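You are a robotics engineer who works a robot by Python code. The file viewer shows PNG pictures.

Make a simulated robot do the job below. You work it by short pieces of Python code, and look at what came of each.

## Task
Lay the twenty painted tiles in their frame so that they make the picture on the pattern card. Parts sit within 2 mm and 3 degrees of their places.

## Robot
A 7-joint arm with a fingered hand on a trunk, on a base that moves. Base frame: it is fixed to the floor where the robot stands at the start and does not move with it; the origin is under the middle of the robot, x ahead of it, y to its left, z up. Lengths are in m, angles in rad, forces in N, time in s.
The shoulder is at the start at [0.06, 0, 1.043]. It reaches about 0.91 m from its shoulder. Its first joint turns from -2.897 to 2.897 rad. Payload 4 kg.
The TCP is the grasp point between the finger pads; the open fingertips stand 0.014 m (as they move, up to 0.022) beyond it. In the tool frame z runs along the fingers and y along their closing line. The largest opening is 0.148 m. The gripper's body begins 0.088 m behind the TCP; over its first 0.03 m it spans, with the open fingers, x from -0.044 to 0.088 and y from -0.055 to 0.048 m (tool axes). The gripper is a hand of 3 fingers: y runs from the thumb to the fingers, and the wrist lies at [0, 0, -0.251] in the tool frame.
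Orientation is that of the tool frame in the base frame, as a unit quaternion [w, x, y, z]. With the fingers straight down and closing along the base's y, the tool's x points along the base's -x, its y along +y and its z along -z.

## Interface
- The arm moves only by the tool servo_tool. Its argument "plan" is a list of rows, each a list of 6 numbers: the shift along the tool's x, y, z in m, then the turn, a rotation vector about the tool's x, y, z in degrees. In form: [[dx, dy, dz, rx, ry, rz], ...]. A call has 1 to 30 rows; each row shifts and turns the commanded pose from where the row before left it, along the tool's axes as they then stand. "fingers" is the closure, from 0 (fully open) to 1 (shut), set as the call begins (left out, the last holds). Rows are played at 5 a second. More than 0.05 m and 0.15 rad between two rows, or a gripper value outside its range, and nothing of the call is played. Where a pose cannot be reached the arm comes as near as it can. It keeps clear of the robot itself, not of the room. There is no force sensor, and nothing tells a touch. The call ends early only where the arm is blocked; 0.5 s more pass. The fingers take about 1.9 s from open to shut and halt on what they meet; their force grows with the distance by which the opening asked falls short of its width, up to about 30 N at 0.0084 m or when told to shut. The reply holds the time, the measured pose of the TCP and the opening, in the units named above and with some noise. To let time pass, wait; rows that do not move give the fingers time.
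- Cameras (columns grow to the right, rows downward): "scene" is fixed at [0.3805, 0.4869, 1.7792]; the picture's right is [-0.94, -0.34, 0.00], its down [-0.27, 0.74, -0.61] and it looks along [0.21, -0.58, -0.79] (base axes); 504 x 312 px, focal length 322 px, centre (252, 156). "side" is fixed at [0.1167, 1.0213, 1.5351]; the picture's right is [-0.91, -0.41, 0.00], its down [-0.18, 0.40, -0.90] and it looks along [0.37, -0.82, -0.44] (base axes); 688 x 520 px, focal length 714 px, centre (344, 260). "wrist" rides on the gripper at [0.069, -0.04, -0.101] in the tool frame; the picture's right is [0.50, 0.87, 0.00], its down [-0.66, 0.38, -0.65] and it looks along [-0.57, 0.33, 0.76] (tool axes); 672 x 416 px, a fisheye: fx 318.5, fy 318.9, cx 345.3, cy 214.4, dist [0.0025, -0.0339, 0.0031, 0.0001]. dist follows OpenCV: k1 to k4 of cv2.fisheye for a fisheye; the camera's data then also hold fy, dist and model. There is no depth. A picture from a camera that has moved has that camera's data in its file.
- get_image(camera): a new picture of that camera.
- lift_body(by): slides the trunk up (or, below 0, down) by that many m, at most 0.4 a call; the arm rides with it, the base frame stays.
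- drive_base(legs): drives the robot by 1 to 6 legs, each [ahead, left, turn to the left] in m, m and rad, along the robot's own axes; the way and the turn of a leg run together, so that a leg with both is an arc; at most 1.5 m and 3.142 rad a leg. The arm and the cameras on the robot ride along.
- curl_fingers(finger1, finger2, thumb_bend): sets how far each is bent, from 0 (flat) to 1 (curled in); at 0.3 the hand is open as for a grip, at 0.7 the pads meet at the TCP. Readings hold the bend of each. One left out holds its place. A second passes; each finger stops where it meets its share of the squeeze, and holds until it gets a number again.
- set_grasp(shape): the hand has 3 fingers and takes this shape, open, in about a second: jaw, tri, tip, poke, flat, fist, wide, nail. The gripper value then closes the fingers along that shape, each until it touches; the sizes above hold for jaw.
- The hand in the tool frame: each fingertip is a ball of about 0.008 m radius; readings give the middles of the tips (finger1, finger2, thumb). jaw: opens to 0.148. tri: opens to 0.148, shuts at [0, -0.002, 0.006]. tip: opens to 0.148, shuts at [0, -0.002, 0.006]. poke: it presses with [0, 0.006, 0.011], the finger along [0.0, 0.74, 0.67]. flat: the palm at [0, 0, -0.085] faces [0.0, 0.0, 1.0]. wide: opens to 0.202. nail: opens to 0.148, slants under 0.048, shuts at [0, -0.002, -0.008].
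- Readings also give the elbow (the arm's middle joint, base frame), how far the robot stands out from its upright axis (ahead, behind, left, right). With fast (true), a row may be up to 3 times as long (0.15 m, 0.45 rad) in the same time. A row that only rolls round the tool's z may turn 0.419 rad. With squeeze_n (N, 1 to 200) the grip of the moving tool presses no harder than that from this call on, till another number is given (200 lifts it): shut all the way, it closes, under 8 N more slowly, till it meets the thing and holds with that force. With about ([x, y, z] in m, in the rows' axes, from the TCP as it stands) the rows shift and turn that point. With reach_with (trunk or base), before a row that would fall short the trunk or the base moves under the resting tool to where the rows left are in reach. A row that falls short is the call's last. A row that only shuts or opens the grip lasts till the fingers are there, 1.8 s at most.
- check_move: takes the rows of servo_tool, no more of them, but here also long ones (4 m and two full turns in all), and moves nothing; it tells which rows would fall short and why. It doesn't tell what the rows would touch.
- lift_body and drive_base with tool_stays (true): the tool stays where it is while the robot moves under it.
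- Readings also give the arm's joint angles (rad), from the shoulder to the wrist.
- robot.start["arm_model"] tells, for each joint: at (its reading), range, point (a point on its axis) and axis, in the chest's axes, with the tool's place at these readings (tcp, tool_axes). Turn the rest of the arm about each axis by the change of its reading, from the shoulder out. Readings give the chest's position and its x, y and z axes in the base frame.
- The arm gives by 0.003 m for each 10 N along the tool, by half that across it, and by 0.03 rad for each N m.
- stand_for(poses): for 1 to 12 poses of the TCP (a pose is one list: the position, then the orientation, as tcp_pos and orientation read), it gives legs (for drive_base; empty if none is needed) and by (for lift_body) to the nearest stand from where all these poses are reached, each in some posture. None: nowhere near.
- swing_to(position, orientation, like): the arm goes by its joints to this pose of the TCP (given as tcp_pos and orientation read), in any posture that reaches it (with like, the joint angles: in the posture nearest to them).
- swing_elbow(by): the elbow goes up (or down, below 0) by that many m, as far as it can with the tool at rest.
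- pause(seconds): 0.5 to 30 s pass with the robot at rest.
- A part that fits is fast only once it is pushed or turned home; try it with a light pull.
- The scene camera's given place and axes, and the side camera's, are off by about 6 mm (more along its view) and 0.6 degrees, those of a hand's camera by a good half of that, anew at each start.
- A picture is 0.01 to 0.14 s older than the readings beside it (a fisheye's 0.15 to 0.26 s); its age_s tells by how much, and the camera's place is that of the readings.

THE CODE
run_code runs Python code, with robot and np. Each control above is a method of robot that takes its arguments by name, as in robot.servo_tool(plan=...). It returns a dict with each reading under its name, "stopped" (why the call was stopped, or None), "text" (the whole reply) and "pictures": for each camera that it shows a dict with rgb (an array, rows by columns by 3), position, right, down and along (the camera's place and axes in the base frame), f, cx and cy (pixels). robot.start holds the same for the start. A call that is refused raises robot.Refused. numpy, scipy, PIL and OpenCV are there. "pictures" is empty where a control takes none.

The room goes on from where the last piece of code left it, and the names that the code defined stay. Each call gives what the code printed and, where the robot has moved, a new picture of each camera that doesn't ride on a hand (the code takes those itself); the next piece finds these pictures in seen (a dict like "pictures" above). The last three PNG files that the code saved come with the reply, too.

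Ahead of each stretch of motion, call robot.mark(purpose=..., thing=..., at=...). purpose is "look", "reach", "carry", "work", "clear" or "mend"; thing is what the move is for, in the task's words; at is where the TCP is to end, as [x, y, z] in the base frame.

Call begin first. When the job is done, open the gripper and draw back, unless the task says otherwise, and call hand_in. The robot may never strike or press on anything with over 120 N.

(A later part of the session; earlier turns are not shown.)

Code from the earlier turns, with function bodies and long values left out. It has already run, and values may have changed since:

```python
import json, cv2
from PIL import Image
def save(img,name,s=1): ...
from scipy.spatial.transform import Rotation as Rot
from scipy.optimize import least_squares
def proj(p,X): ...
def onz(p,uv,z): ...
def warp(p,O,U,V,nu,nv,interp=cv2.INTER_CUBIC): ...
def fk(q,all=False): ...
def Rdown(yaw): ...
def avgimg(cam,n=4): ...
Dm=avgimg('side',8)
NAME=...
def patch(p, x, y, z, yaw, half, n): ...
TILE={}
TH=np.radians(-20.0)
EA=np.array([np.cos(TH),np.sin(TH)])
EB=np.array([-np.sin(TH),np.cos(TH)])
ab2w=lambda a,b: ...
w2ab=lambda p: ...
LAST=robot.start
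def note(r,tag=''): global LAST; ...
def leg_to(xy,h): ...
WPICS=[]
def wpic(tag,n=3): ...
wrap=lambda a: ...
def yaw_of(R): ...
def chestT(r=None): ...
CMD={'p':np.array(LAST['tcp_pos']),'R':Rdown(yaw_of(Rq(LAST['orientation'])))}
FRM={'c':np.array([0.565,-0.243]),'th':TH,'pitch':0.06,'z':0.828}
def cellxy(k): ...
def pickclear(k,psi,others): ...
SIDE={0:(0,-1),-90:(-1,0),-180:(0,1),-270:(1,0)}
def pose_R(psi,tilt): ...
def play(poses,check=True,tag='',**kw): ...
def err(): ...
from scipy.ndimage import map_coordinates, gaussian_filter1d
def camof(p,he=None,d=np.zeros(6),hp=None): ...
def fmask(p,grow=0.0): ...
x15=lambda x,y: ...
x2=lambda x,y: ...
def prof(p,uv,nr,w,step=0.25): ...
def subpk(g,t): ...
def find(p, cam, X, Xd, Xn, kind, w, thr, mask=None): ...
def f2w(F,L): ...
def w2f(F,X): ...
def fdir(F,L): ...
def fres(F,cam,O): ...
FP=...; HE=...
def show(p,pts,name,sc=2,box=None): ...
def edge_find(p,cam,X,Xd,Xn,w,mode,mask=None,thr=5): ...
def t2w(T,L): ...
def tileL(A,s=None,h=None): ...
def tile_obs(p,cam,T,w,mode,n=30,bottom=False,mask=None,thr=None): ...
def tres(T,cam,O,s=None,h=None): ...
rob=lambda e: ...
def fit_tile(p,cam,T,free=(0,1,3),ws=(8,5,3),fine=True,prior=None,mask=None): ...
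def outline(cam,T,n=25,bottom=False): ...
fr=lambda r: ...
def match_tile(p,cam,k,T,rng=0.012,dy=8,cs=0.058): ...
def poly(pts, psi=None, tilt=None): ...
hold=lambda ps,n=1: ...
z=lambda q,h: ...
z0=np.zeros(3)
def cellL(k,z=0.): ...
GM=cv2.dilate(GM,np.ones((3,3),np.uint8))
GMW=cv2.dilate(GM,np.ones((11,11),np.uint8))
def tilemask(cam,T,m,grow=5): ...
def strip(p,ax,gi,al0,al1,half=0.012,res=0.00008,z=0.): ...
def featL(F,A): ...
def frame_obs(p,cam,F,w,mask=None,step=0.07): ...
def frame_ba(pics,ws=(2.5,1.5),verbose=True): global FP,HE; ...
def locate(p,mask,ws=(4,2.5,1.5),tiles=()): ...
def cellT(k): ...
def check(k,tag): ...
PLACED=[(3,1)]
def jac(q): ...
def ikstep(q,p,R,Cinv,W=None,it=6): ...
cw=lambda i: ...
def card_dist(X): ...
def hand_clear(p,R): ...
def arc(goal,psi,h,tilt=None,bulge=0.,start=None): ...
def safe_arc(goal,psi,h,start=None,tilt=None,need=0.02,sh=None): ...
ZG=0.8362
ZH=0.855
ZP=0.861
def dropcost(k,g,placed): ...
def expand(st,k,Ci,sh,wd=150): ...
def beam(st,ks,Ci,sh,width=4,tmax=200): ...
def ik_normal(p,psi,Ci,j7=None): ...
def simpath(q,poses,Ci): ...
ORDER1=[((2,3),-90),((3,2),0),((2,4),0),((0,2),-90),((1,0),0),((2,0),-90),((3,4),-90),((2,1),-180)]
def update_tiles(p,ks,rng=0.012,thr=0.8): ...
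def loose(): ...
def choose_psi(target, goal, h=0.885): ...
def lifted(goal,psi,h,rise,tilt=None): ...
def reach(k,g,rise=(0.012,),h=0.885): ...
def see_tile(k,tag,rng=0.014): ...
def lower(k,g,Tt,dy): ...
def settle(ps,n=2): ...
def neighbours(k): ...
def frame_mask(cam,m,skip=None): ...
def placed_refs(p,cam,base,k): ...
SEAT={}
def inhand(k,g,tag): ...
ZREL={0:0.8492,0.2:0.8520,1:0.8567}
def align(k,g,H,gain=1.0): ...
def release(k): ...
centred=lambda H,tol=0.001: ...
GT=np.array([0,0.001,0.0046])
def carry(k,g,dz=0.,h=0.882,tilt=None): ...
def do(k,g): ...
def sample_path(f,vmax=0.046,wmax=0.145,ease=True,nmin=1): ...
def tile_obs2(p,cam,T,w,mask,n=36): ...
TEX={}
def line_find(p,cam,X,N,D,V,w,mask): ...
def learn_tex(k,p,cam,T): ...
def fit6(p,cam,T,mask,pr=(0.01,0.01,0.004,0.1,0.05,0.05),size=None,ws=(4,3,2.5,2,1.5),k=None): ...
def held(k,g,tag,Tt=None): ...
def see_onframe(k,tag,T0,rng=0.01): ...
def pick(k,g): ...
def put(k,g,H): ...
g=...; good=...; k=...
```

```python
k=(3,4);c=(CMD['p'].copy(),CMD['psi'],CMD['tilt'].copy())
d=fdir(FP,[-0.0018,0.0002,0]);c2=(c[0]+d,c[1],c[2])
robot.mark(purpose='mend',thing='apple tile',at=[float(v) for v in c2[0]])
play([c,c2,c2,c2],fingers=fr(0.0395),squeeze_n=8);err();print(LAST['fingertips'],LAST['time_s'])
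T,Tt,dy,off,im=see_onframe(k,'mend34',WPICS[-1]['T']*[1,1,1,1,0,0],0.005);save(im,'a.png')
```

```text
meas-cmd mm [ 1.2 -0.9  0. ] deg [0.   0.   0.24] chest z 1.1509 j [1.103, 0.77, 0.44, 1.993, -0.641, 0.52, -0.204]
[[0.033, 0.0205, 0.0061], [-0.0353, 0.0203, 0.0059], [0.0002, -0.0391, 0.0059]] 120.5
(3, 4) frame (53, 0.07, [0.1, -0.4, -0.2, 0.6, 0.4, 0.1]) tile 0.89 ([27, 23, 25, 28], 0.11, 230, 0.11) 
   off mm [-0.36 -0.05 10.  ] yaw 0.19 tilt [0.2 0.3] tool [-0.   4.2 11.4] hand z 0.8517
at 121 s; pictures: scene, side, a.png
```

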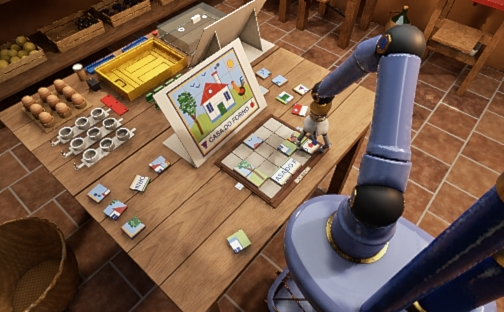

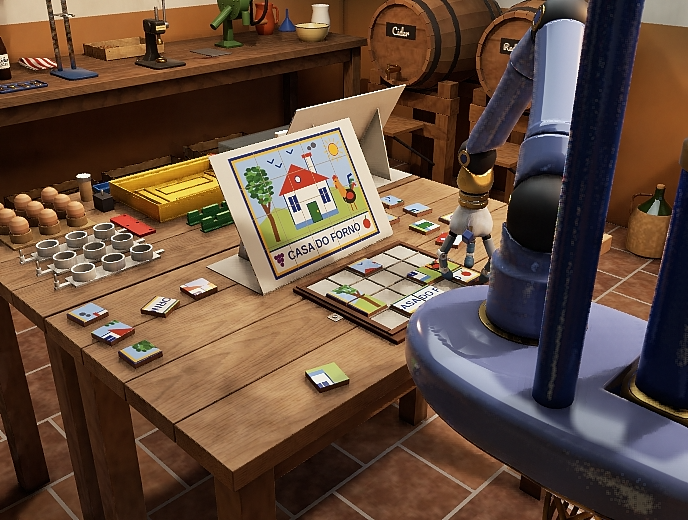

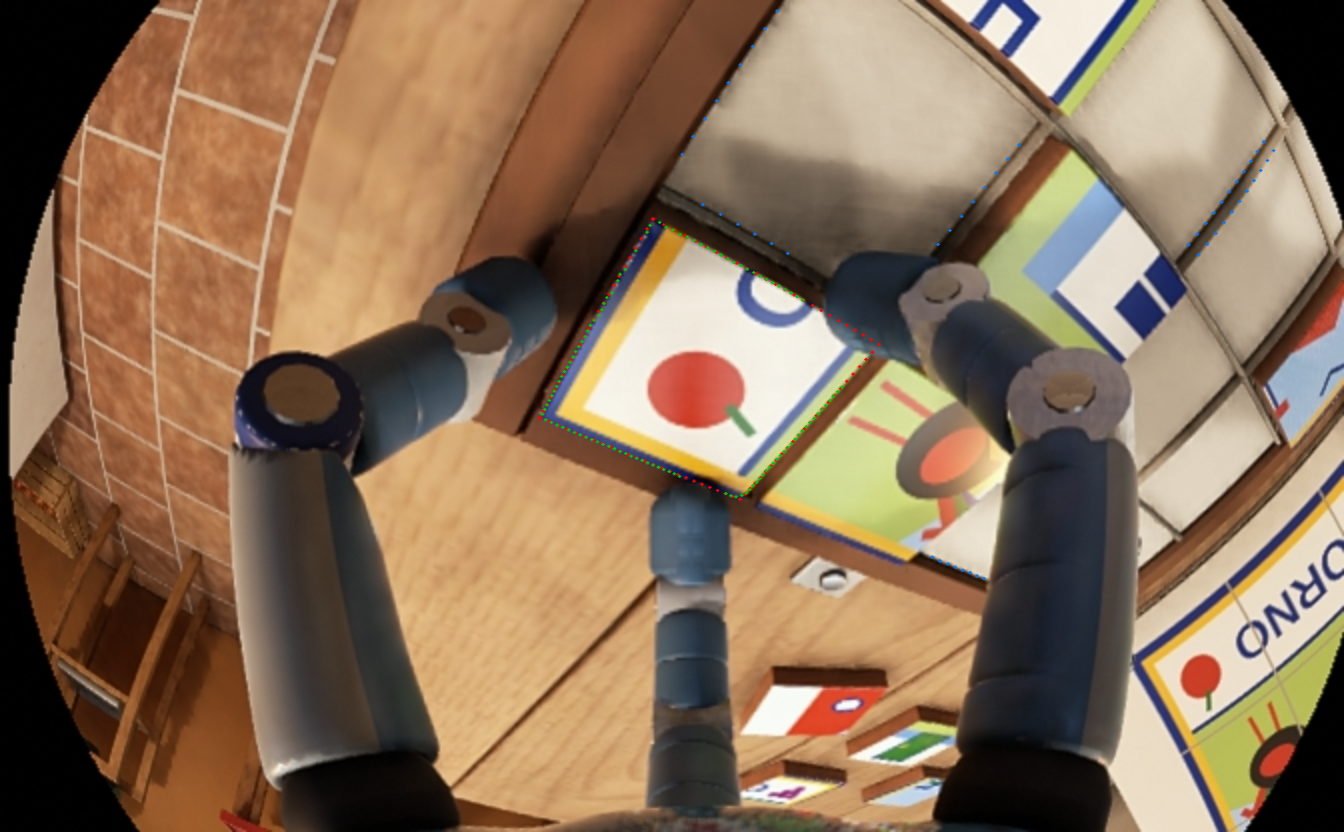

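```python
TT=0.0102
def seat(k,p):
    cam=camof(p,HE,p['d']);T=cellT(k)
    if 'T' in p: T[:2]=p['T'][:2]+(p['T'][:2]-cam['position'][:2])*((p['T'][2]-T[2])/(cam['position'][2]-p['T'][2]));T[3]=p['T'][3]
    T,O,q=fit6(p,cam,T,p['mask'],pr=(0.002,0.002,0.00003,0.03,0.0002,0.0002),ws=(2.5,2,1.5),k=k);SEAT[k]=T
    if k not in TEX: learn_tex(k,p,cam,T)
    return ((w2f(FP,T[:3])-cellL(k))[:2]*1000).round(2),round(np.degrees(wrap(T[3]-FP['th'])),2)
bytag={p['tag']:p for p in WPICS}
p=bytag['mend23'];cam=camof(p,HE,p['d'])
for kk,tg in [((3,1),'chk31'),((2,3),'rel23'),((3,2),'rel32'),((2,4),'rel24'),((0,2),'rel02'),((1,0),'rel10'),((2,0),'rel20'),((3,4),'mend34')]:
    p=bytag[tg];locate(p,p['fmask']);print(kk,seat(kk,p))
def placed_refs(p,cam,base,k):
    return [(o,SEAT.get(o,cellT(o)),base) for o in PLACED if o!=k and np.linalg.norm(cellT(o)[:3]-cam['position'])<0.22]
def locate(p,mask,ws=(4,2.5,1.5),tiles=()):
    d=np.zeros(6)
    for w in ws:
        cam=camof(p,HE,d);O=frame_obs(p,cam,FP,w,mask);XS=[np.zeros((0,3))];US=[np.zeros((0,2))];NS_=[np.zeros((0,2))];WS=[np.zeros(0)]
        for o,T,m in tiles:
            ob=tile_obs2(p,cam,T,w,m,n=14);X=t2w(T,tileL(ob[:,:3]));uv=ob[:,3:5];nr=ob[:,5:7];wt=np.full(len(X),0.3)
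            if o in TEX:
                L,N,D,V=[a[::max(1,len(TEX[o][0])//70)] for a in TEX[o]];z_=t2w(T,np.zeros(3));u,n,ok,st=line_find(p,cam,t2w(T,L),t2w(T,N)-z_,t2w(T,D)-z_,V,w,m)
                X=np.vstack([X,t2w(T,L[ok])]);uv=np.vstack([uv,u[ok]]);nr=np.vstack([nr,n[ok]]);wt=np.r_[wt,np.full(ok.sum(),0.35)]
            XS.append(X);US.append(uv);NS_.append(nr);WS.append(wt)
        XS,US,NN,WS=np.vstack(XS),np.vstack(US),np.vstack(NS_),np.concatenate(WS)
        xr=lambda c:((proj(c,XS)-US)*NN).sum(1)
        def rs(x):
            c=camof(p,HE,x)
            return np.concatenate([x/np.array([.0007]*3+[.0015]*3),rob(fres(FP,c,O)/max(0.4,w/6))*np.where(O[:,3]==5,0.3,0.7),rob(xr(c)/max(0.5,w/6))*WS])
        s=least_squares(rs,d,x_scale=0.001);d=s.x
    p['d']=d;cam=camof(p,HE,d);e=fres(FP,cam,O);e2=xr(cam);md=lambda e:round(float(np.median(np.abs(e))),2) if len(e) else None
    return cam,O,(len(O),md(e),len(e2),md(e2),(d*1000).round(1).tolist())
for tg in('ov34','al34','al20'):
    p=bytag[tg];kk=(int(tg[2]),int(tg[3]));cam=camof(p,HE,p['d']);d0=p['d'].copy();sv=PLACED[:];PLACED[:]=PLACED[:PLACED.index(kk)]
    print(tg,(d0*1000).round(1),locate(p,p['fmask'],tiles=placed_refs(p,cam,tilemask(cam,p['T'],GMW,9),kk))[2]);PLACED[:]=sv
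BIAS={0:0.0006,0.2:0.0009,1:0.0012}
def aimoff(k,g,H):
    u=np.radians(g+90);return H['off'][:2]+BIAS[dropcost(k,g,set(PLACED))]*np.array([np.cos(u),np.sin(u)])
def align(k,g,H,gain=1.0):
    zt=ZREL[dropcost(k,g,set(PLACED))];off=aimoff(k,g,H);p0=CMD['p'].copy();tl=CMD['tilt'].copy()
    da=-H['dy']*gain;psi=CMD['psi']+da
    d=-fdir(FP,[off[0],off[1],0])*gain-(pose_R(psi,tl)-CMD['R'])@H['Tt'];dz=zt-H['hz'];d[2]=0
    poses=[(p0+d+[0,0,dz*0.6],psi,tl),(p0+d+[0,0,dz],psi,tl)] if abs(dz)>0.003 else [(p0+d+[0,0,dz],psi,tl)]
    play(settle(poses,2));err()
    H=held(k,g,'al%d%d'%k,H['Tt']);H['aim']=aimoff(k,g,H);print('   aim error',(H['aim']*1000).round(2));return H
centred=lambda H,tol=0.001:H['ok'] and np.abs(H['aim']).max()+abs(H['dy'])*0.014<tol
def put(k,g,H):
    if not H['ok'] or np.abs(H['off'][:2]).max()>0.008: save(H['im'],'a.png',2);print('CHECK');return False,H
    H=align(k,g,H);tol=0.0009 if dropcost(k,g,set(PLACED))>0 else 0.0012
    for i in range(2):
        if H['ok'] and not centred(H,tol) and np.abs(H['aim']).max()<0.003: H=align(k,g,H,0.8)
    if not centred(H,0.0012): save(H['im'],'a.png',2);print('CHECK');return False,H
    good,im=release(k);save(im,'a.png')
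    if good: print('   seat',seat(k,WPICS[-1]))
    return good,H
k,g=ORDER1[7];good=do(k,g);print(good)
```

```text
(3, 1) (array([0.45, 0.02]), np.float64(0.35))
(2, 3) (array([0.31, 0.21]), np.float64(-0.0))
(3, 2) (array([-0.5 ,  0.13]), np.float64(0.19))
(2, 4) (array([-0.08, -0.4 ]), np.float64(0.02))
(0, 2) (array([-0.19,  0.69]), np.float64(-0.01))
(1, 0) (array([0.07, 0.13]), np.float64(0.27))
(2, 0) (array([0.01, 0.42]), np.float64(-0.09))
(3, 4) (array([-0.41,  0.02]), np.float64(0.23))
ov34 [ 0.1 -0.7 -0.1  0.5 -0.4  1.2] (102, 0.05, 254, 0.15, [0.2, -0.6, -0.1, 0.4, -0.5, 0.9])
al34 [-0.7 -0.6 -0.3  0.4 -0.3 -0.6] (76, 0.06, 252, 0.16, [-0.7, -0.5, -0.3, 0.4, -0.4, -0.3])
al20 [-0.   0.6  0.3  0.3  1.3  1.8] (159, 0.08, 125, 0.4, [-0.0, 0.6, 0.3, -0.0, 1.4, 2.0])
  meas-cmd mm [-0.4 -1.2  0.4] deg [-0.07  0.15 -0.07] chest z 1.1506 j [-0.012, 0.674, 0.607, 2.351, -1.066, 0.421, 0.281]
(2, 1) left wall match 0.88 ([36, 36, 35, 36], 0.14, 0, None) moved [ 0.1 -1.2] z 0.8303 tool [-0.1  0.4 25.2] yaw -179.05
  meas-cmd mm [-0.7 -1.2  0.4] deg [0.   0.   0.21] chest z 1.1506 j [-0.08, 0.721, 0.525, 2.339, -1.159, 0.37, 0.349]
(2, 1) left wall match 0.88 ([36, 35, 32, 36], 0.15, 0, None) moved [ 0.2 -0.6] z 0.8298 tool [-0.1  0.5  4.5] yaw 179.98
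   tips [[0.0427, 0.0253, 0.0058], [-0.0428, 0.0244, 0.0052], [-0.0001, -0.0498, 0.006]]
  meas-cmd mm [ 0.7 -0.5 -1. ] deg [-0.02 -0.11  0.29] chest z 1.1509 j [0.344, 0.648, 0.096, 2.112, -0.155, 0.387, 1.449]
(2, 1) frame (130, 0.11, 512, 0.27, [-0.1, 0.5, 0.6, -1.3, 0.6, 0.5]) tile 0.59 ([24, 20, 22, 31], 0.24, 103, 0.1) 
   off mm [ 1.08  0.63 25.26] yaw 0.36 tilt [-0.1  0.4] tool [-0.1  2.5  4.8] hand z 0.8604 w 0.0563
  meas-cmd mm [ 1.  -0.   0.5] deg [-0.25 -0.07  0.41] chest z 1.1509 j [0.339, 0.654, 0.093, 2.117, -0.154, 0.375, 1.457]
(2, 1) frame (116, 0.13, 492, 0.26, [-0.3, 0.1, -0.3, -0.0, 0.5, -1.2]) tile 0.59 ([26, 21, 22, 31], 0.21, 105, 0.09) 
   off mm [-0.55  1.19 21.72] yaw -0.06 tilt [-0.   0.2] tool [-0.1  2.5  4.9] hand z 0.8568 w 0.0563
   aim error [-0.55 -0.01]
(2, 1) frame (72, 0.15, 529, 0.25, [-0.3, 0.0, -0.2, 0.1, 0.3, -1.2]) tile 0.61 ([29, 36, 36, 31], 0.22, 104, 0.11) 
   off mm [ 0.17 -0.19  9.27] yaw 0.11 tilt [0.1 0.5] tool [ 0.5  3.8 17.2] hand z 0.8567
   t 134.4 SEATED
   seat (array([0.65, 0.21]), np.float64(0.27))
True
at 134 s; pictures: scene, side, b.png, a.png
```

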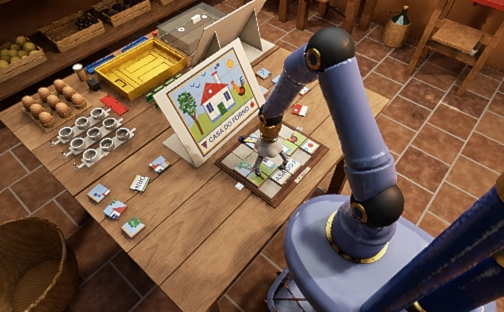

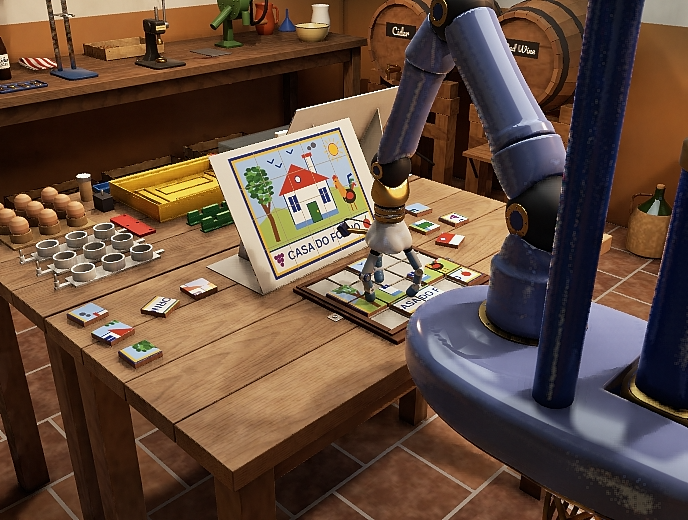

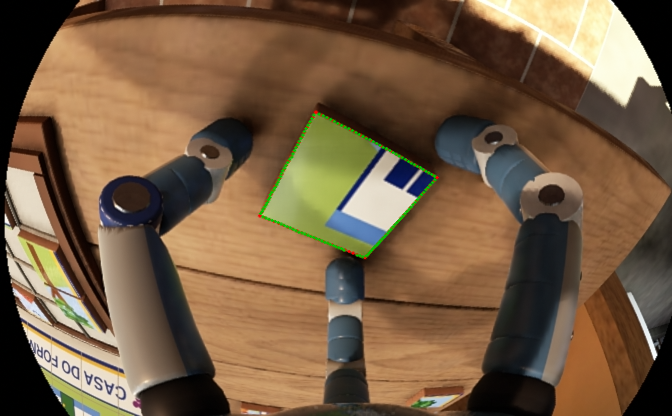

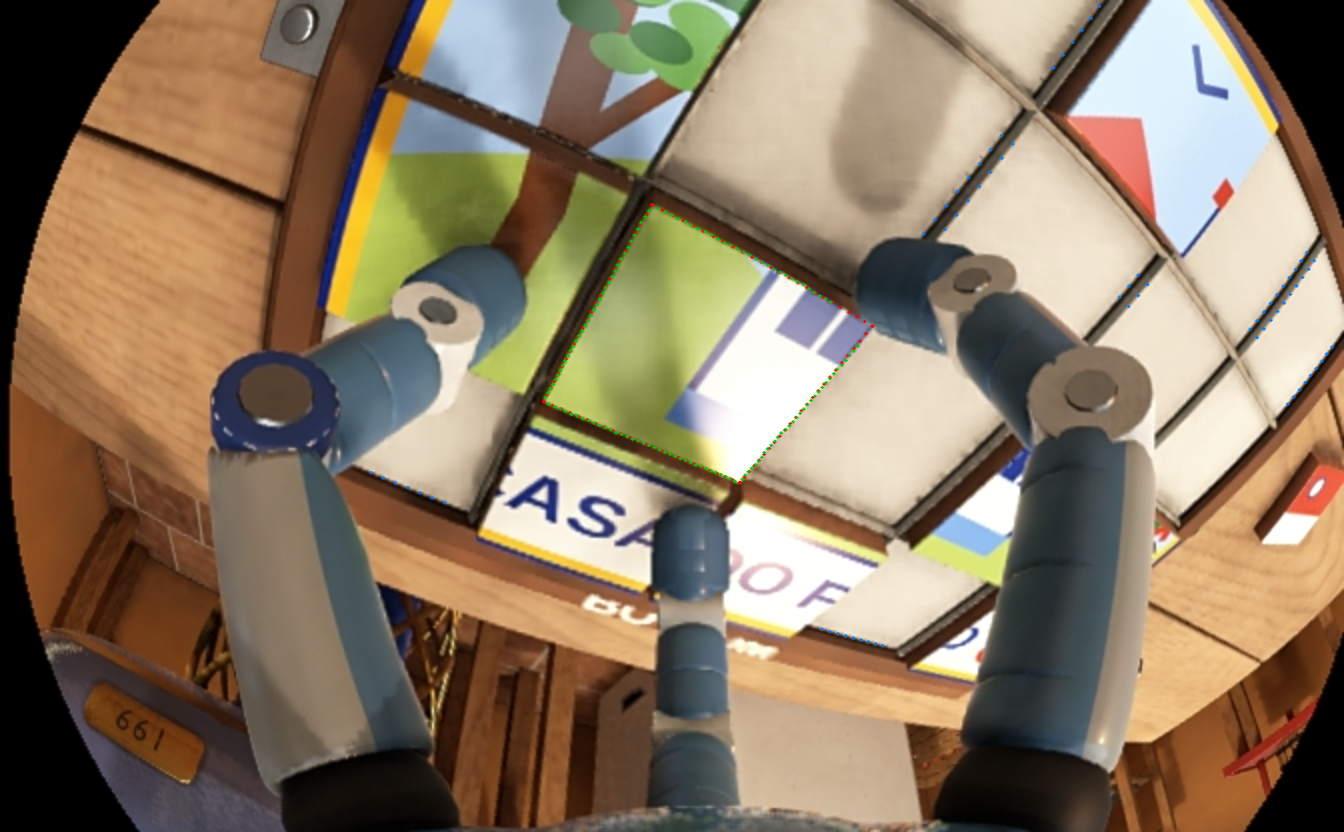

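```python
bytag={p['tag']:p for p in WPICS}
C=chestT();base=C[:3,3]*[1,1,0];ex=C[:3,0];ey=C[:3,1];ez=np.array([0,0,1.])
print('base ab',w2ab(base))
def wire(cam,im,sc,off=(0,0)):
    t=np.linspace(0,2*np.pi,120)
    for zz,c in[(0.88,(0,255,0)),(0.86,(255,255,0)),(0.84,(255,0,0))]:
        X=base+(0.06+0.165*np.cos(t))[:,None]*ex+(0.165*np.sin(t))[:,None]*ey+zz*ez
        cv2.polylines(im,[((proj(cam,X)-off)*sc).astype(np.int32)],True,c,1)
    for x0,c in[(0.0,(0,255,255)),(-0.06,(255,0,255))]:
        for zz in(0.82,0.76,0.70):
            X=base+x0*ex+np.linspace(-0.12,0.12,20)[:,None]*ey+zz*ez
            cv2.polylines(im,[((proj(cam,X)-off)*sc).astype(np.int32)],False,c,1)
ims=[]
for tg,box in(('rel21',(0,270,300,416)),('swung',(180,220,480,416)),('dn34',(180,270,480,416))):
    p=bytag[tg];cam=camof(p,HE,p.get('d',np.zeros(6)));q=dict(p);q['rgb']=(255*(p['rgb']/255.)**0.65).astype(np.uint8);im=show(q,[],None,4,box);wire(cam,im,4,box[:2]);ims.append(im)
save(np.vstack([ims[0],ims[2]]),'a.png');save(ims[1],'b.png')
D3=avgimg('side',3);q=(255*(D3['rgb'][260:520,380:688]/255.)**0.6).astype(np.uint8);im=np.array(Image.fromarray(q).resize((308*4,260*4),Image.BICUBIC));wire(D3,im,4,(380,260));save(im,'c.png')
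```

```text
base ab [0.1474 0.1333]
at 134 s; pictures: a.png, b.png, c.png
```

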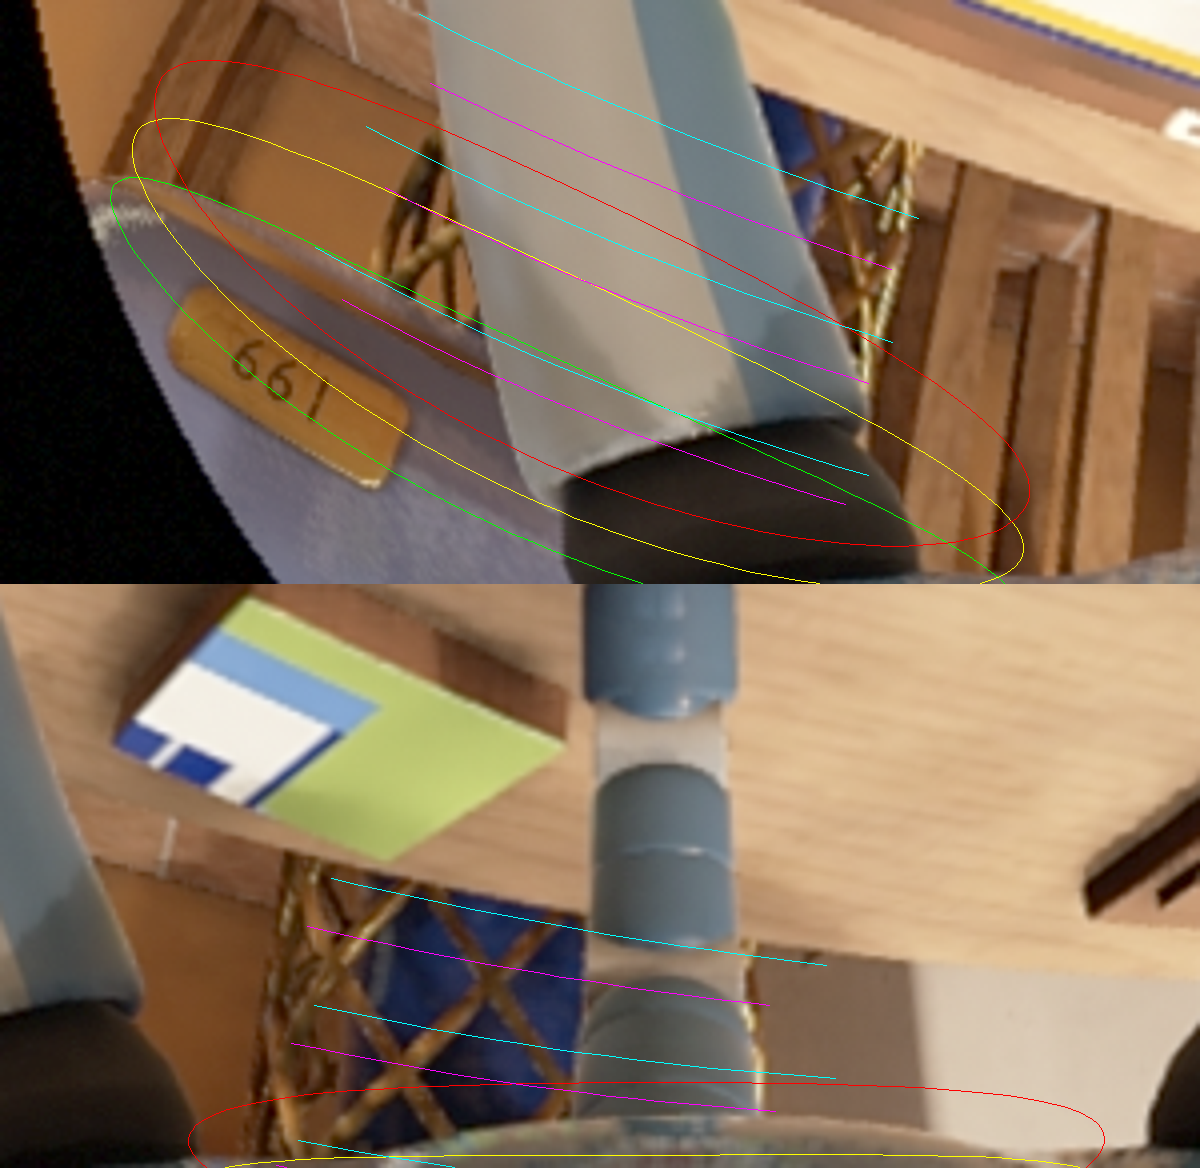

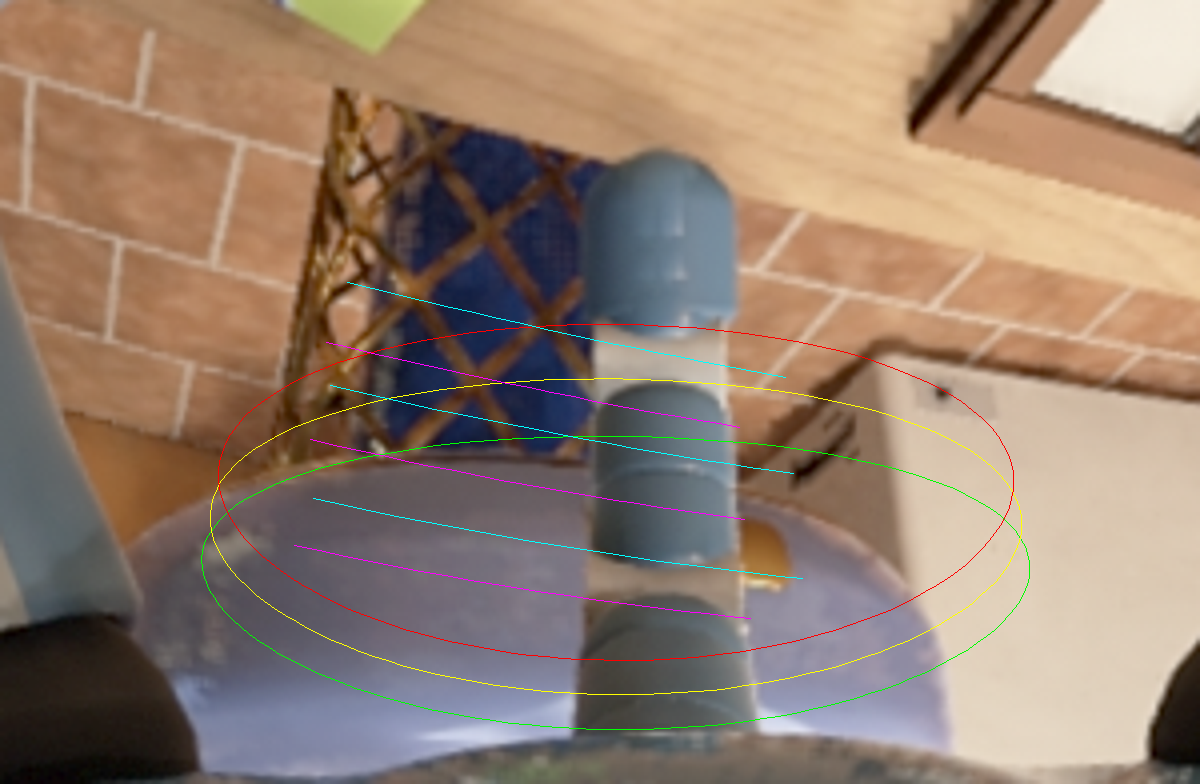

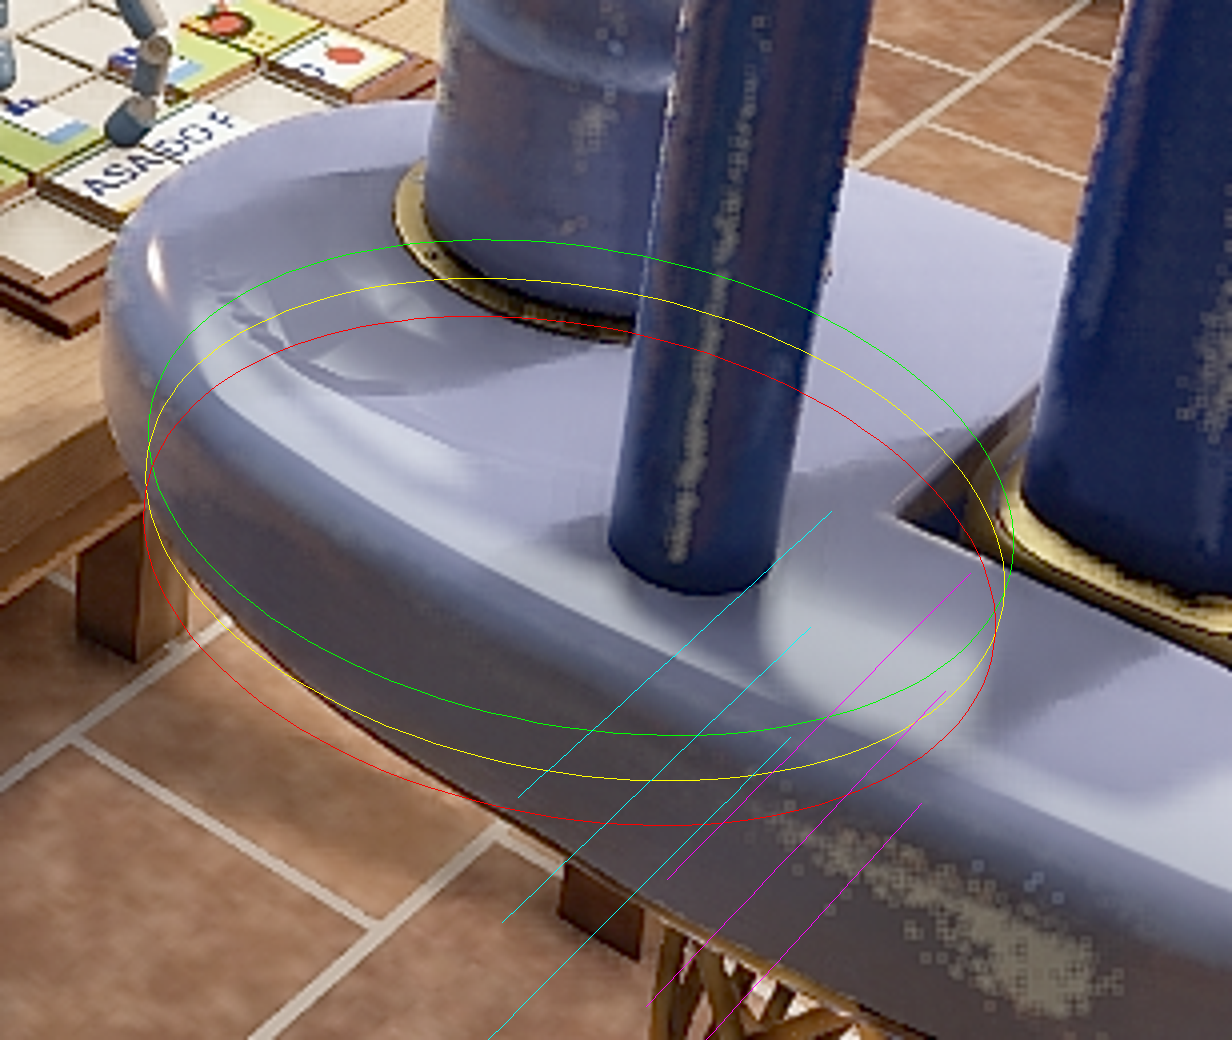

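```python
def abtop(p,a0,a1,b0,b1,zz,res,grid=0.1,gam=0.6):
    ea=np.r_[EA,0];eb=np.r_[EB,0];im=warp(p,a1*ea+b1*eb+[0,0,zz],-eb*res,-ea*res,int((b1-b0)/res),int((a1-a0)/res));im=(255*(im/255.)**gam).astype(np.uint8)
    for a in np.arange(np.ceil(a0/grid)*grid,a1,grid):
        v=int((a1-a)/res);cv2.putText(im,'%.1f'%a,(2,v+4),0,0.4,(0,255,255),1)
        for b in np.arange(np.ceil(b0/grid)*grid,b1,grid): cv2.drawMarker(im,(int((b1-b)/res),v),(0,255,255),cv2.MARKER_CROSS,6,1)
    for b in np.arange(np.ceil(b0/grid)*grid,b1,grid): cv2.putText(im,'%.1f'%b,(int((b1-b)/res)-12,12),0,0.4,(0,255,255),1)
    return im
save(np.vstack([abtop(cw(0),-0.1,0.75,-0.8,0.8,0.0,0.0012),abtop(cw(1),-0.1,0.75,-0.8,0.8,0.0,0.0012)]),'a.png')
# the leg's upright edges in the side picture, and the table corner
im=np.array(Image.fromarray((255*(Dm['rgb'][380:520,130:330]/255.)**0.6).astype(np.uint8)).resize((1200,840),Image.BICUBIC));save(im,'b.png')
print('corner',w2ab(onz(Dm,(235.3,467.5),0.8204)),w2ab(onz(camof(bytag['swung'],HE,bytag['swung']['d']),x2(146,358),0.8204)))
print('right corner',w2ab(onz(cw(2),x15(52,230),0.8204)))
```

```text
corner [0.4199 0.5412] [0.4159 0.552 ]
right corner [ 0.4116 -0.6009]
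at 134 s; pictures: a.png, b.png
```

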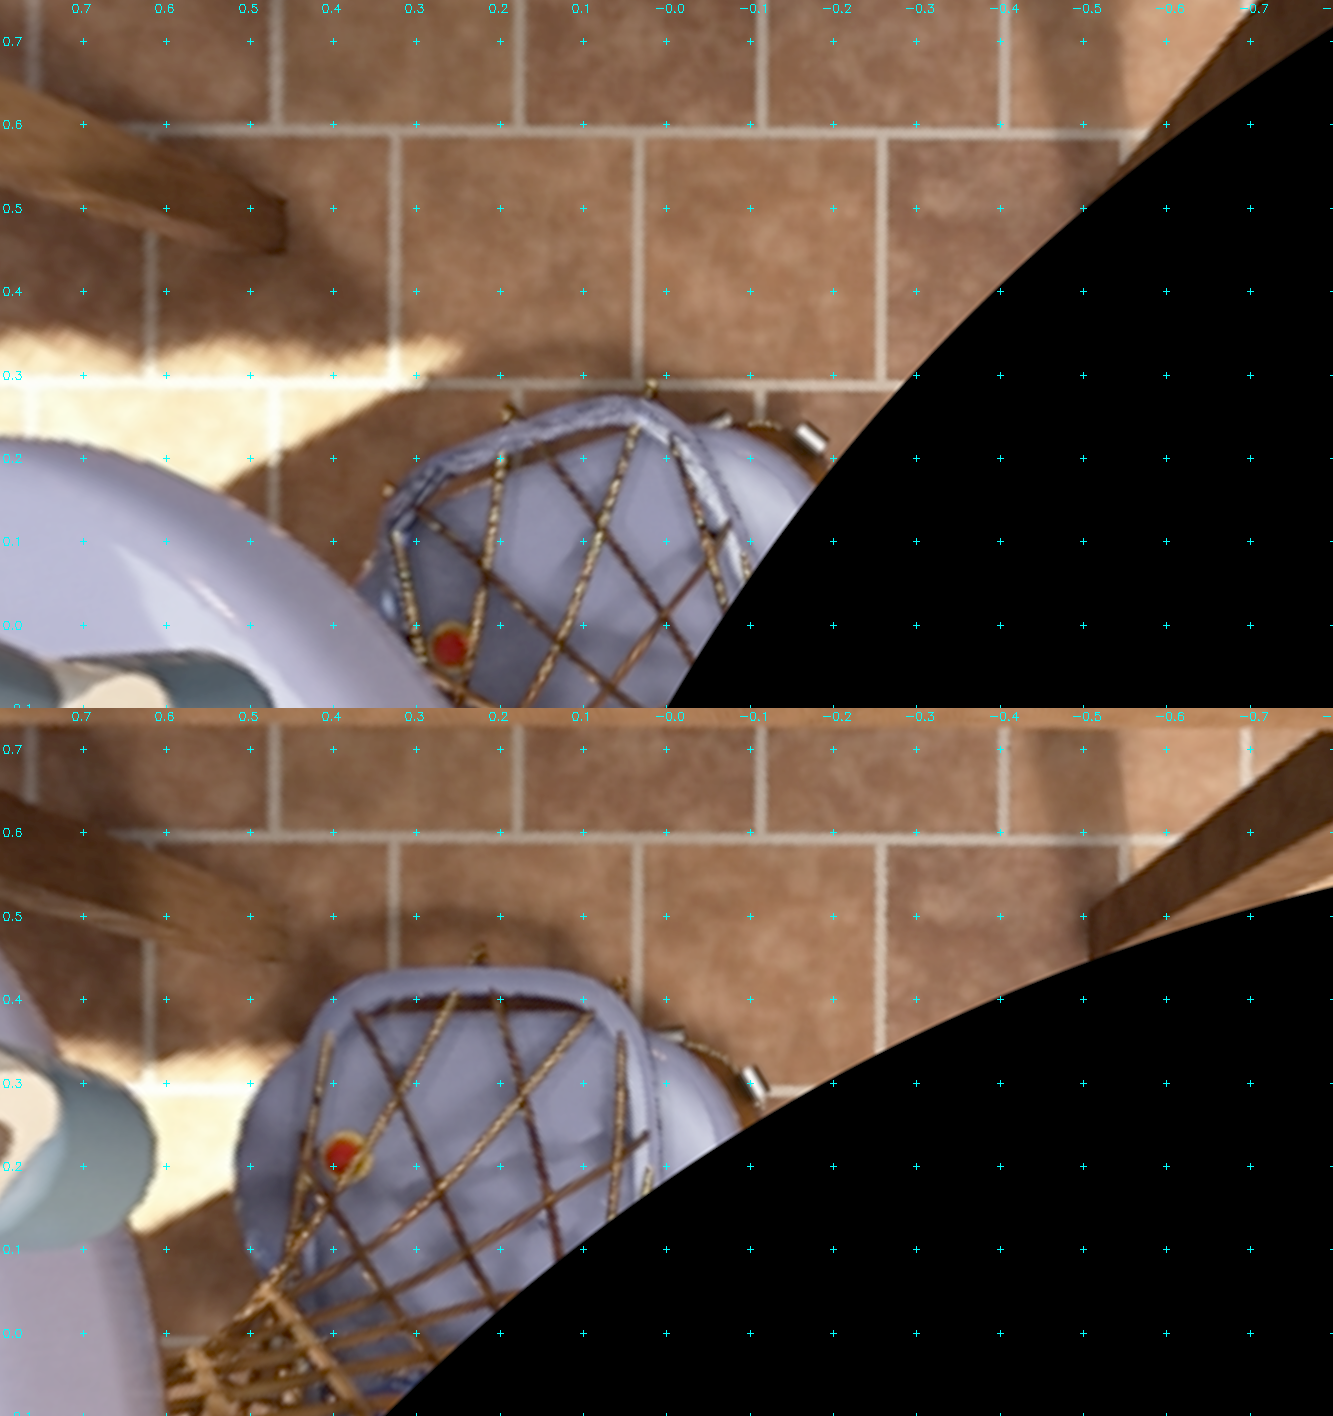

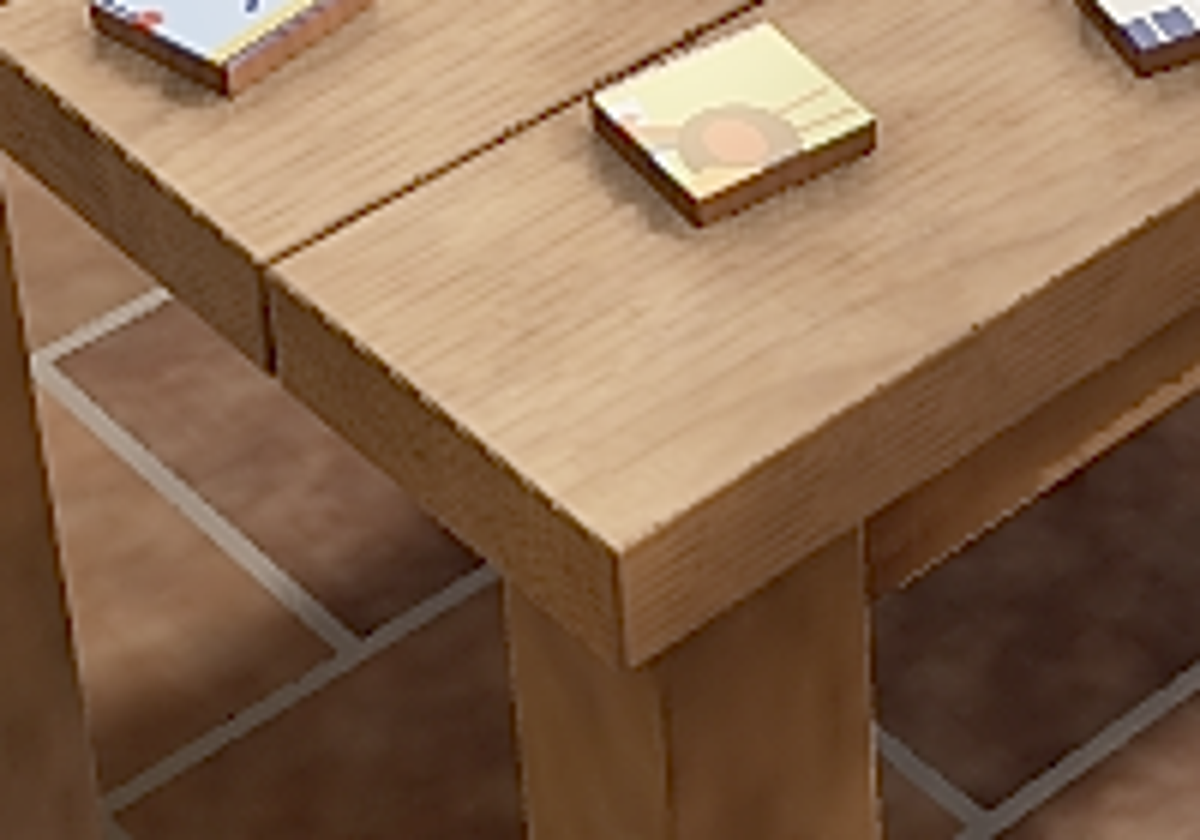

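```python
def chest_at(a,b,h):
    T=np.eye(4);T[:3,:3]=Rot.from_euler('z',TH+h).as_matrix();T[:3,3]=np.r_[ab2w(a,b),1.151];return T
for tg in('hov23','dn32','dn10','hov10','dn20','hov20','dn02','hov02'):
    update_tiles(bytag[tg],[(0,0),(1,1),(3,3),(1,3),(0,3)],0.008,0.85)
for kk in loose(): print(kk,NAME[kk],w2ab(TILE[kk]).round(3),round(np.degrees(wrap(TILE[kk][2]-TH))),[round(hand_clear(np.r_[TILE[kk][:2],ZG],Rdown(TILE[kk][2]+np.radians(g))),3) for g in SIDE],[round(hand_clear(np.r_[cellxy(kk),0.852],Rdown(FP['th']+np.radians(g))),3) for g in SIDE])
save(abtop(camof(bytag['dn23']),0.72,1.0,0.1,0.42,0.822,0.0004,0.05,0.8),'a.png')
def expand(st,k,Ci,sh,wd=60):
    cost,q,pos,psi,placed,seq=st;out=[]
    for g in SIDE:
        if k in FIXG and g!=FIXG[k]: continue
        others=[o for o in TILE if o!=k and o not in placed]
        cl=pickclear(k,TILE[k][2]+np.radians(g),others) if others else 1
        if cl<0.005: continue
        d0=wrap(TILE[k][2]+np.radians(g)-psi);d1=wrap(FP['th']-TILE[k][2])
        for e0 in [d0]+([d0-2*np.pi*np.sign(d0)] if abs(d0)>2.0 else []):
            a=np.r_[TILE[k][:2],ZH];f=arc(a,psi+e0,0.88,start=(pos,psi,z0))
            q1,m1,er1=simpath(q,[f(s) for s in np.linspace(0,1,12)[1:]],Ci)
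            if m1<0.15 or er1>0.01: continue
            for e1 in [d1]+([d1-2*np.pi*np.sign(d1)] if abs(d1)>2.6 else []):
                b=np.r_[cellxy(k),ZP];f=arc(b,psi+e0+e1,0.88,start=(a,psi+e0,z0))
                q2,m2,er2=simpath(q1,[f(s) for s in np.linspace(0,1,12)[1:]],Ci)
                if m2<0.15 or er2>0.01: continue
                dc=dropcost(k,g,placed)
                c=max(np.degrees(abs(e0))-60,0)+np.degrees(abs(e1))+dc*wd+max(0.35-min(m1,m2),0)*300
                out.append((cost+c,q2,b,psi+e0+e1,placed|{k},seq+[(k,g,round(np.degrees(e0)),round(np.degrees(e1)),dc,round(float(min(m1,m2)),2),round(float(q1[6]),1),round(float(q2[6]),1))]))
    return out
FIXG={(1,3):-180};FRM.update(c=np.array([FP['x'],FP['y']]),th=FP['th'])
C2=chest_at(0.265,0.14,0);q=np.array(LAST['joint angles']);T=C2@fk(q)
B2=beam((0,q,T[:3,3],CMD['psi'],set(PLACED),[]),[(0,0),(1,1),(3,3),(1,3)],np.linalg.inv(C2),None,8)
print(B2[0],B2[1].round(2))
for x in B2[5]: print(x,NAME[x[0]])
```

```text
seen (0, 0) tree top 0.95 [ 0.6 -1.3] 0.0
   seen (1, 1) left roof 0.97 [1.2 0.8] 0.0
   seen (0, 0) tree top 0.94 [ 0.9 -0.3] 1.0
   seen (1, 1) left roof 0.96 [ 2.  -0.3] 1.0
   seen (0, 0) tree top 0.95 [-2.8  1. ] -1.0
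   seen (3, 3) ORN 0.91 [-1.2  1.9] 0.0
   seen (0, 0) tree top 0.95 [1.7 1.5] -1.0
   seen (3, 3) ORN 0.91 [2.  0.2] 1.0
   seen (0, 0) tree top 0.95 [-1.3 -0.6] 1.0
   seen (0, 0) tree top 0.95 [-0.3 -0.9] 0.0
(0, 0) tree top [0.763 0.487] 90 [np.float64(0.195), np.float64(0.208), np.float64(0.211), np.float64(0.235)] [np.float64(0.043), np.float64(0.059), np.float64(0.043), np.float64(0.037)]
(0, 1) two birds [ 0.932 -0.381] 84 [np.float64(0.099), np.float64(0.104), np.float64(0.065), np.float64(0.104)] [np.float64(0.043), np.float64(0.06), np.float64(0.043), np.float64(0.037)]
(0, 3) smoke [0.959 0.487] 98 [np.float64(0.223), np.float64(0.212), np.float64(0.232), np.float64(0.232)] [np.float64(0.044), np.float64(0.06), np.float64(0.044), np.float64(0.038)]
(1, 1) left roof [0.865 0.486] -79 [np.float64(0.227), np.float64(0.223), np.float64(0.203), np.float64(0.205)] [np.float64(0.099), np.float64(0.117), np.float64(0.1), np.float64(0.093)]
(1, 2) middle roof [ 0.667 -0.293] 20 [np.float64(0.084), np.float64(0.105), np.float64(0.095), np.float64(0.079)] [np.float64(0.1), np.float64(0.117), np.float64(0.1), np.float64(0.093)]
(1, 3) right roof [0.893 0.269] -2 [np.float64(0.022), np.float64(0.022), np.float64(0.019), np.float64(0.012)] [np.float64(0.1), np.float64(0.118), np.float64(0.1), np.float64(0.094)]
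(1, 4) rooster tail [ 0.842 -0.391] -98 [np.float64(0.076), np.float64(0.084), np.float64(0.087), np.float64(0.112)] [np.float64(0.1), np.float64(0.118), np.float64(0.101), np.float64(0.094)]
(2, 2) door [ 0.758 -0.312] -92 [np.float64(0.026), np.float64(0.03), np.float64(0.059), np.float64(0.039)] [np.float64(0.158), np.float64(0.177), np.float64(0.158), np.float64(0.151)]
(3, 0) grapes [ 0.736 -0.405] -94 [np.float64(0.115), np.float64(0.119), np.float64(0.141), np.float64(0.135)] [np.float64(0.212), np.float64(0.235), np.float64(0.213), np.float64(0.204)]
(3, 3) ORN [0.885 0.371] -153 [np.float64(0.096), np.float64(0.094), np.float64(0.077), np.float64(0.121)] [np.float64(0.213), np.float64(0.236), np.float64(0.214), np.float64(0.205)]
(0, 4) sun [ 0.865 -0.279] -92 [np.float64(0.008), np.float64(0.003), np.float64(-0.01), np.float64(0.007)] [np.float64(0.044), np.float64(0.06), np.float64(0.044), np.float64(0.038)]
613.0284615332876 [-0.09  0.65 -0.26  2.14  0.41  0.39  2.65]
((1, 1), 0, 102, 79, 1, 0.51, 0.6, -1.0) left roof
((3, 3), -180, 27, -207, 1, 0.38, -1.2, 1.0) ORN
((1, 3), -180, -2, 2, 1, 0.39, 1.9, 1.1) right roof
((0, 0), -270, 0, -90, 0.2, 0.35, 2.3, 2.6) tree top
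at 134 s; pictures: a.png
```

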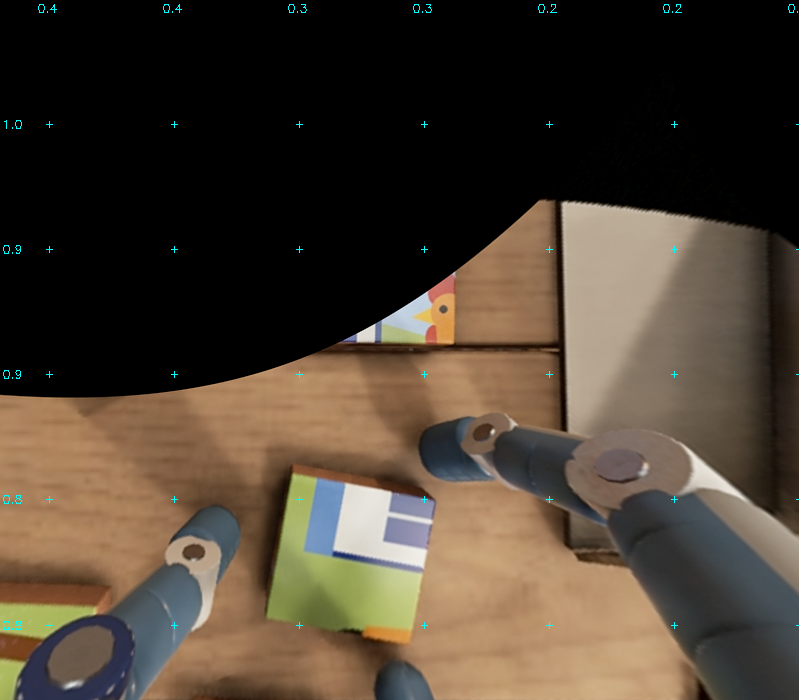

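```python
CBR=(-0.228,0.197);TILE[(1,3)][:2]=ab2w(0.890,0.266)
for kk in[(3,3),(1,1),(0,0),(1,3),(0,3)]: print(kk,[round(float(pickclear(kk,TILE[kk][2]+np.radians(g),[o for o in loose() if o!=kk])),3) for g in SIDE])
def tryseq(seq,st,Ci):
    global FIXG
    for kk,g in seq:
        FIXG={kk:g};o=expand(st,kk,Ci,None)
        if not o: print('fails at',kk,g);return None
        st=min(o,key=lambda x:x[0])
    print(round(st[0]),st[1].round(2));[print('  ',x) for x in st[5]];return st
st0=(0,q,T[:3,3],CMD['psi'],set(PLACED),[]);Ci2=np.linalg.inv(C2)
tryseq([((3,3),0),((1,1),0),((0,0),-90),((1,3),-180)],st0,Ci2)
tryseq([((1,3),-180),((3,3),0),((1,1),0),((0,0),-90)],st0,Ci2);
```

```text
(3, 3) [0.026, 0.017, 0.02, 0.031]
(1, 1) [0.013, 0.01, 0.003, 0.014]
(0, 0) [0.011, 0.016, 0.041, 0.024]
(1, 3) [0.039, 0.03, 0.011, 0.013]
(0, 3) [0.033, 0.012, 0.002, 0.012]
616 [ 0.73  0.65  0.12  2.1  -0.19  0.39  1.12]
   ((3, 3), 0, 28, 153, 1, 0.38, 1.6, -1.4)
   ((1, 1), 0, -79, 79, 1, 0.34, 0.6, -0.9)
   ((0, 0), -90, 0, -90, 1, 0.51, -0.4, 0.4)
   ((1, 3), -180, -92, 2, 1, 0.68, 1.9, 1.1)
585 [ 0.48  0.68  0.41  2.14 -0.63  0.44  0.44]
   ((1, 3), -180, -1, 2, 1, 0.7, 1.9, 1.1)
   ((3, 3), 0, 27, 153, 1, 0.38, 1.6, -1.4)
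   ((1, 1), 0, -79, 79, 1, 0.34, 0.6, -1.0)
   ((0, 0), -90, 0, -90, 1, 0.51, -0.4, 0.4)
at 134 s; pictures: none, as the robot has not moved
```

```python
ORDER2=[((1,3),-180),((3,3),0),((1,1),0),((0,0),-90)]
def drive_to(a,b,h):
    r0=LAST;l=leg_to(ab2w(a,b),TH+h);r=note(robot.drive_base(legs=[l]),'drive')
    print('leg',np.round(l,3),'took',round(r['time_s']-r0['time_s'],1),'stopped',r['stopped'],'base',w2ab(np.array(r['robot x, y, heading'][:2])).round(4),round(np.degrees(r['robot x, y, heading'][2]-TH),1),'chest z',r['chest position'][2])
    x0,y0,h0=r0['robot x, y, heading'];x1,y1,h1=r['robot x, y, heading'];Rz=Rot.from_euler('z',h1-h0).as_matrix()
    CMD['p']=Rz@(CMD['p']-[x0,y0,0])+[x1,y1,0];CMD['psi']+=h1-h0;CMD['R']=pose_R(CMD['psi'],CMD['tilt']);err()
    return r
k,g=ORDER2[0]
robot.mark(purpose='reach',thing=NAME[k]+' tile',at=[float(TILE[k][0]),float(TILE[k][1]),ZG])
play(lifted(np.r_[ab2w(0.65,0.25),0.89],CMD['psi'],0.89,(0.012,)),fingers=fr(0.0505))
r=drive_to(0.265,0.14,0);print(r['text'])
```

```text
leg [ 0.118  0.006 -0.   ] took 1.4 stopped None base [0.2637 0.1432] 0.1 chest z 1.1505
  meas-cmd mm [ 2.1 -3.  -0.7] deg [-0.11  0.02  0.3 ] chest z 1.1505 j [-0.187, 0.7, 0.087, 1.838, -0.101, 0.609, 1.916]
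time_s: 138.0
tcp_pos: [0.8118, -0.0207, 0.8893]
orientation: [0.001, 0.984, -0.176, 0.0]
width: 0.0848
shape: jaw
bend: [0.47, 0.47, 0.47]
fingertips: [[0.0436, 0.0248, 0.006], [-0.0439, 0.0247, 0.0058], [-0.0002, -0.0499, 0.0062]]
joint angles: [-0.187, 0.7, 0.087, 1.838, -0.101, 0.609, 1.916]
elbow: [0.5982, -0.0179, 1.387]
trunk travel left (down, up): [-0.586, 0.004]
robot x, y, heading: [0.2968, 0.0444, -0.347]
stands out: [0.599, 0.35, 0.325, 0.314]
chest position: [0.2994, 0.042, 1.1505]
chest axes: [[0.9402, -0.3407, -0.0008], [0.3407, 0.9402, -0.0005], [0.0009, 0.0002, 1.0]]
at 138 s; pictures: scene, side
```

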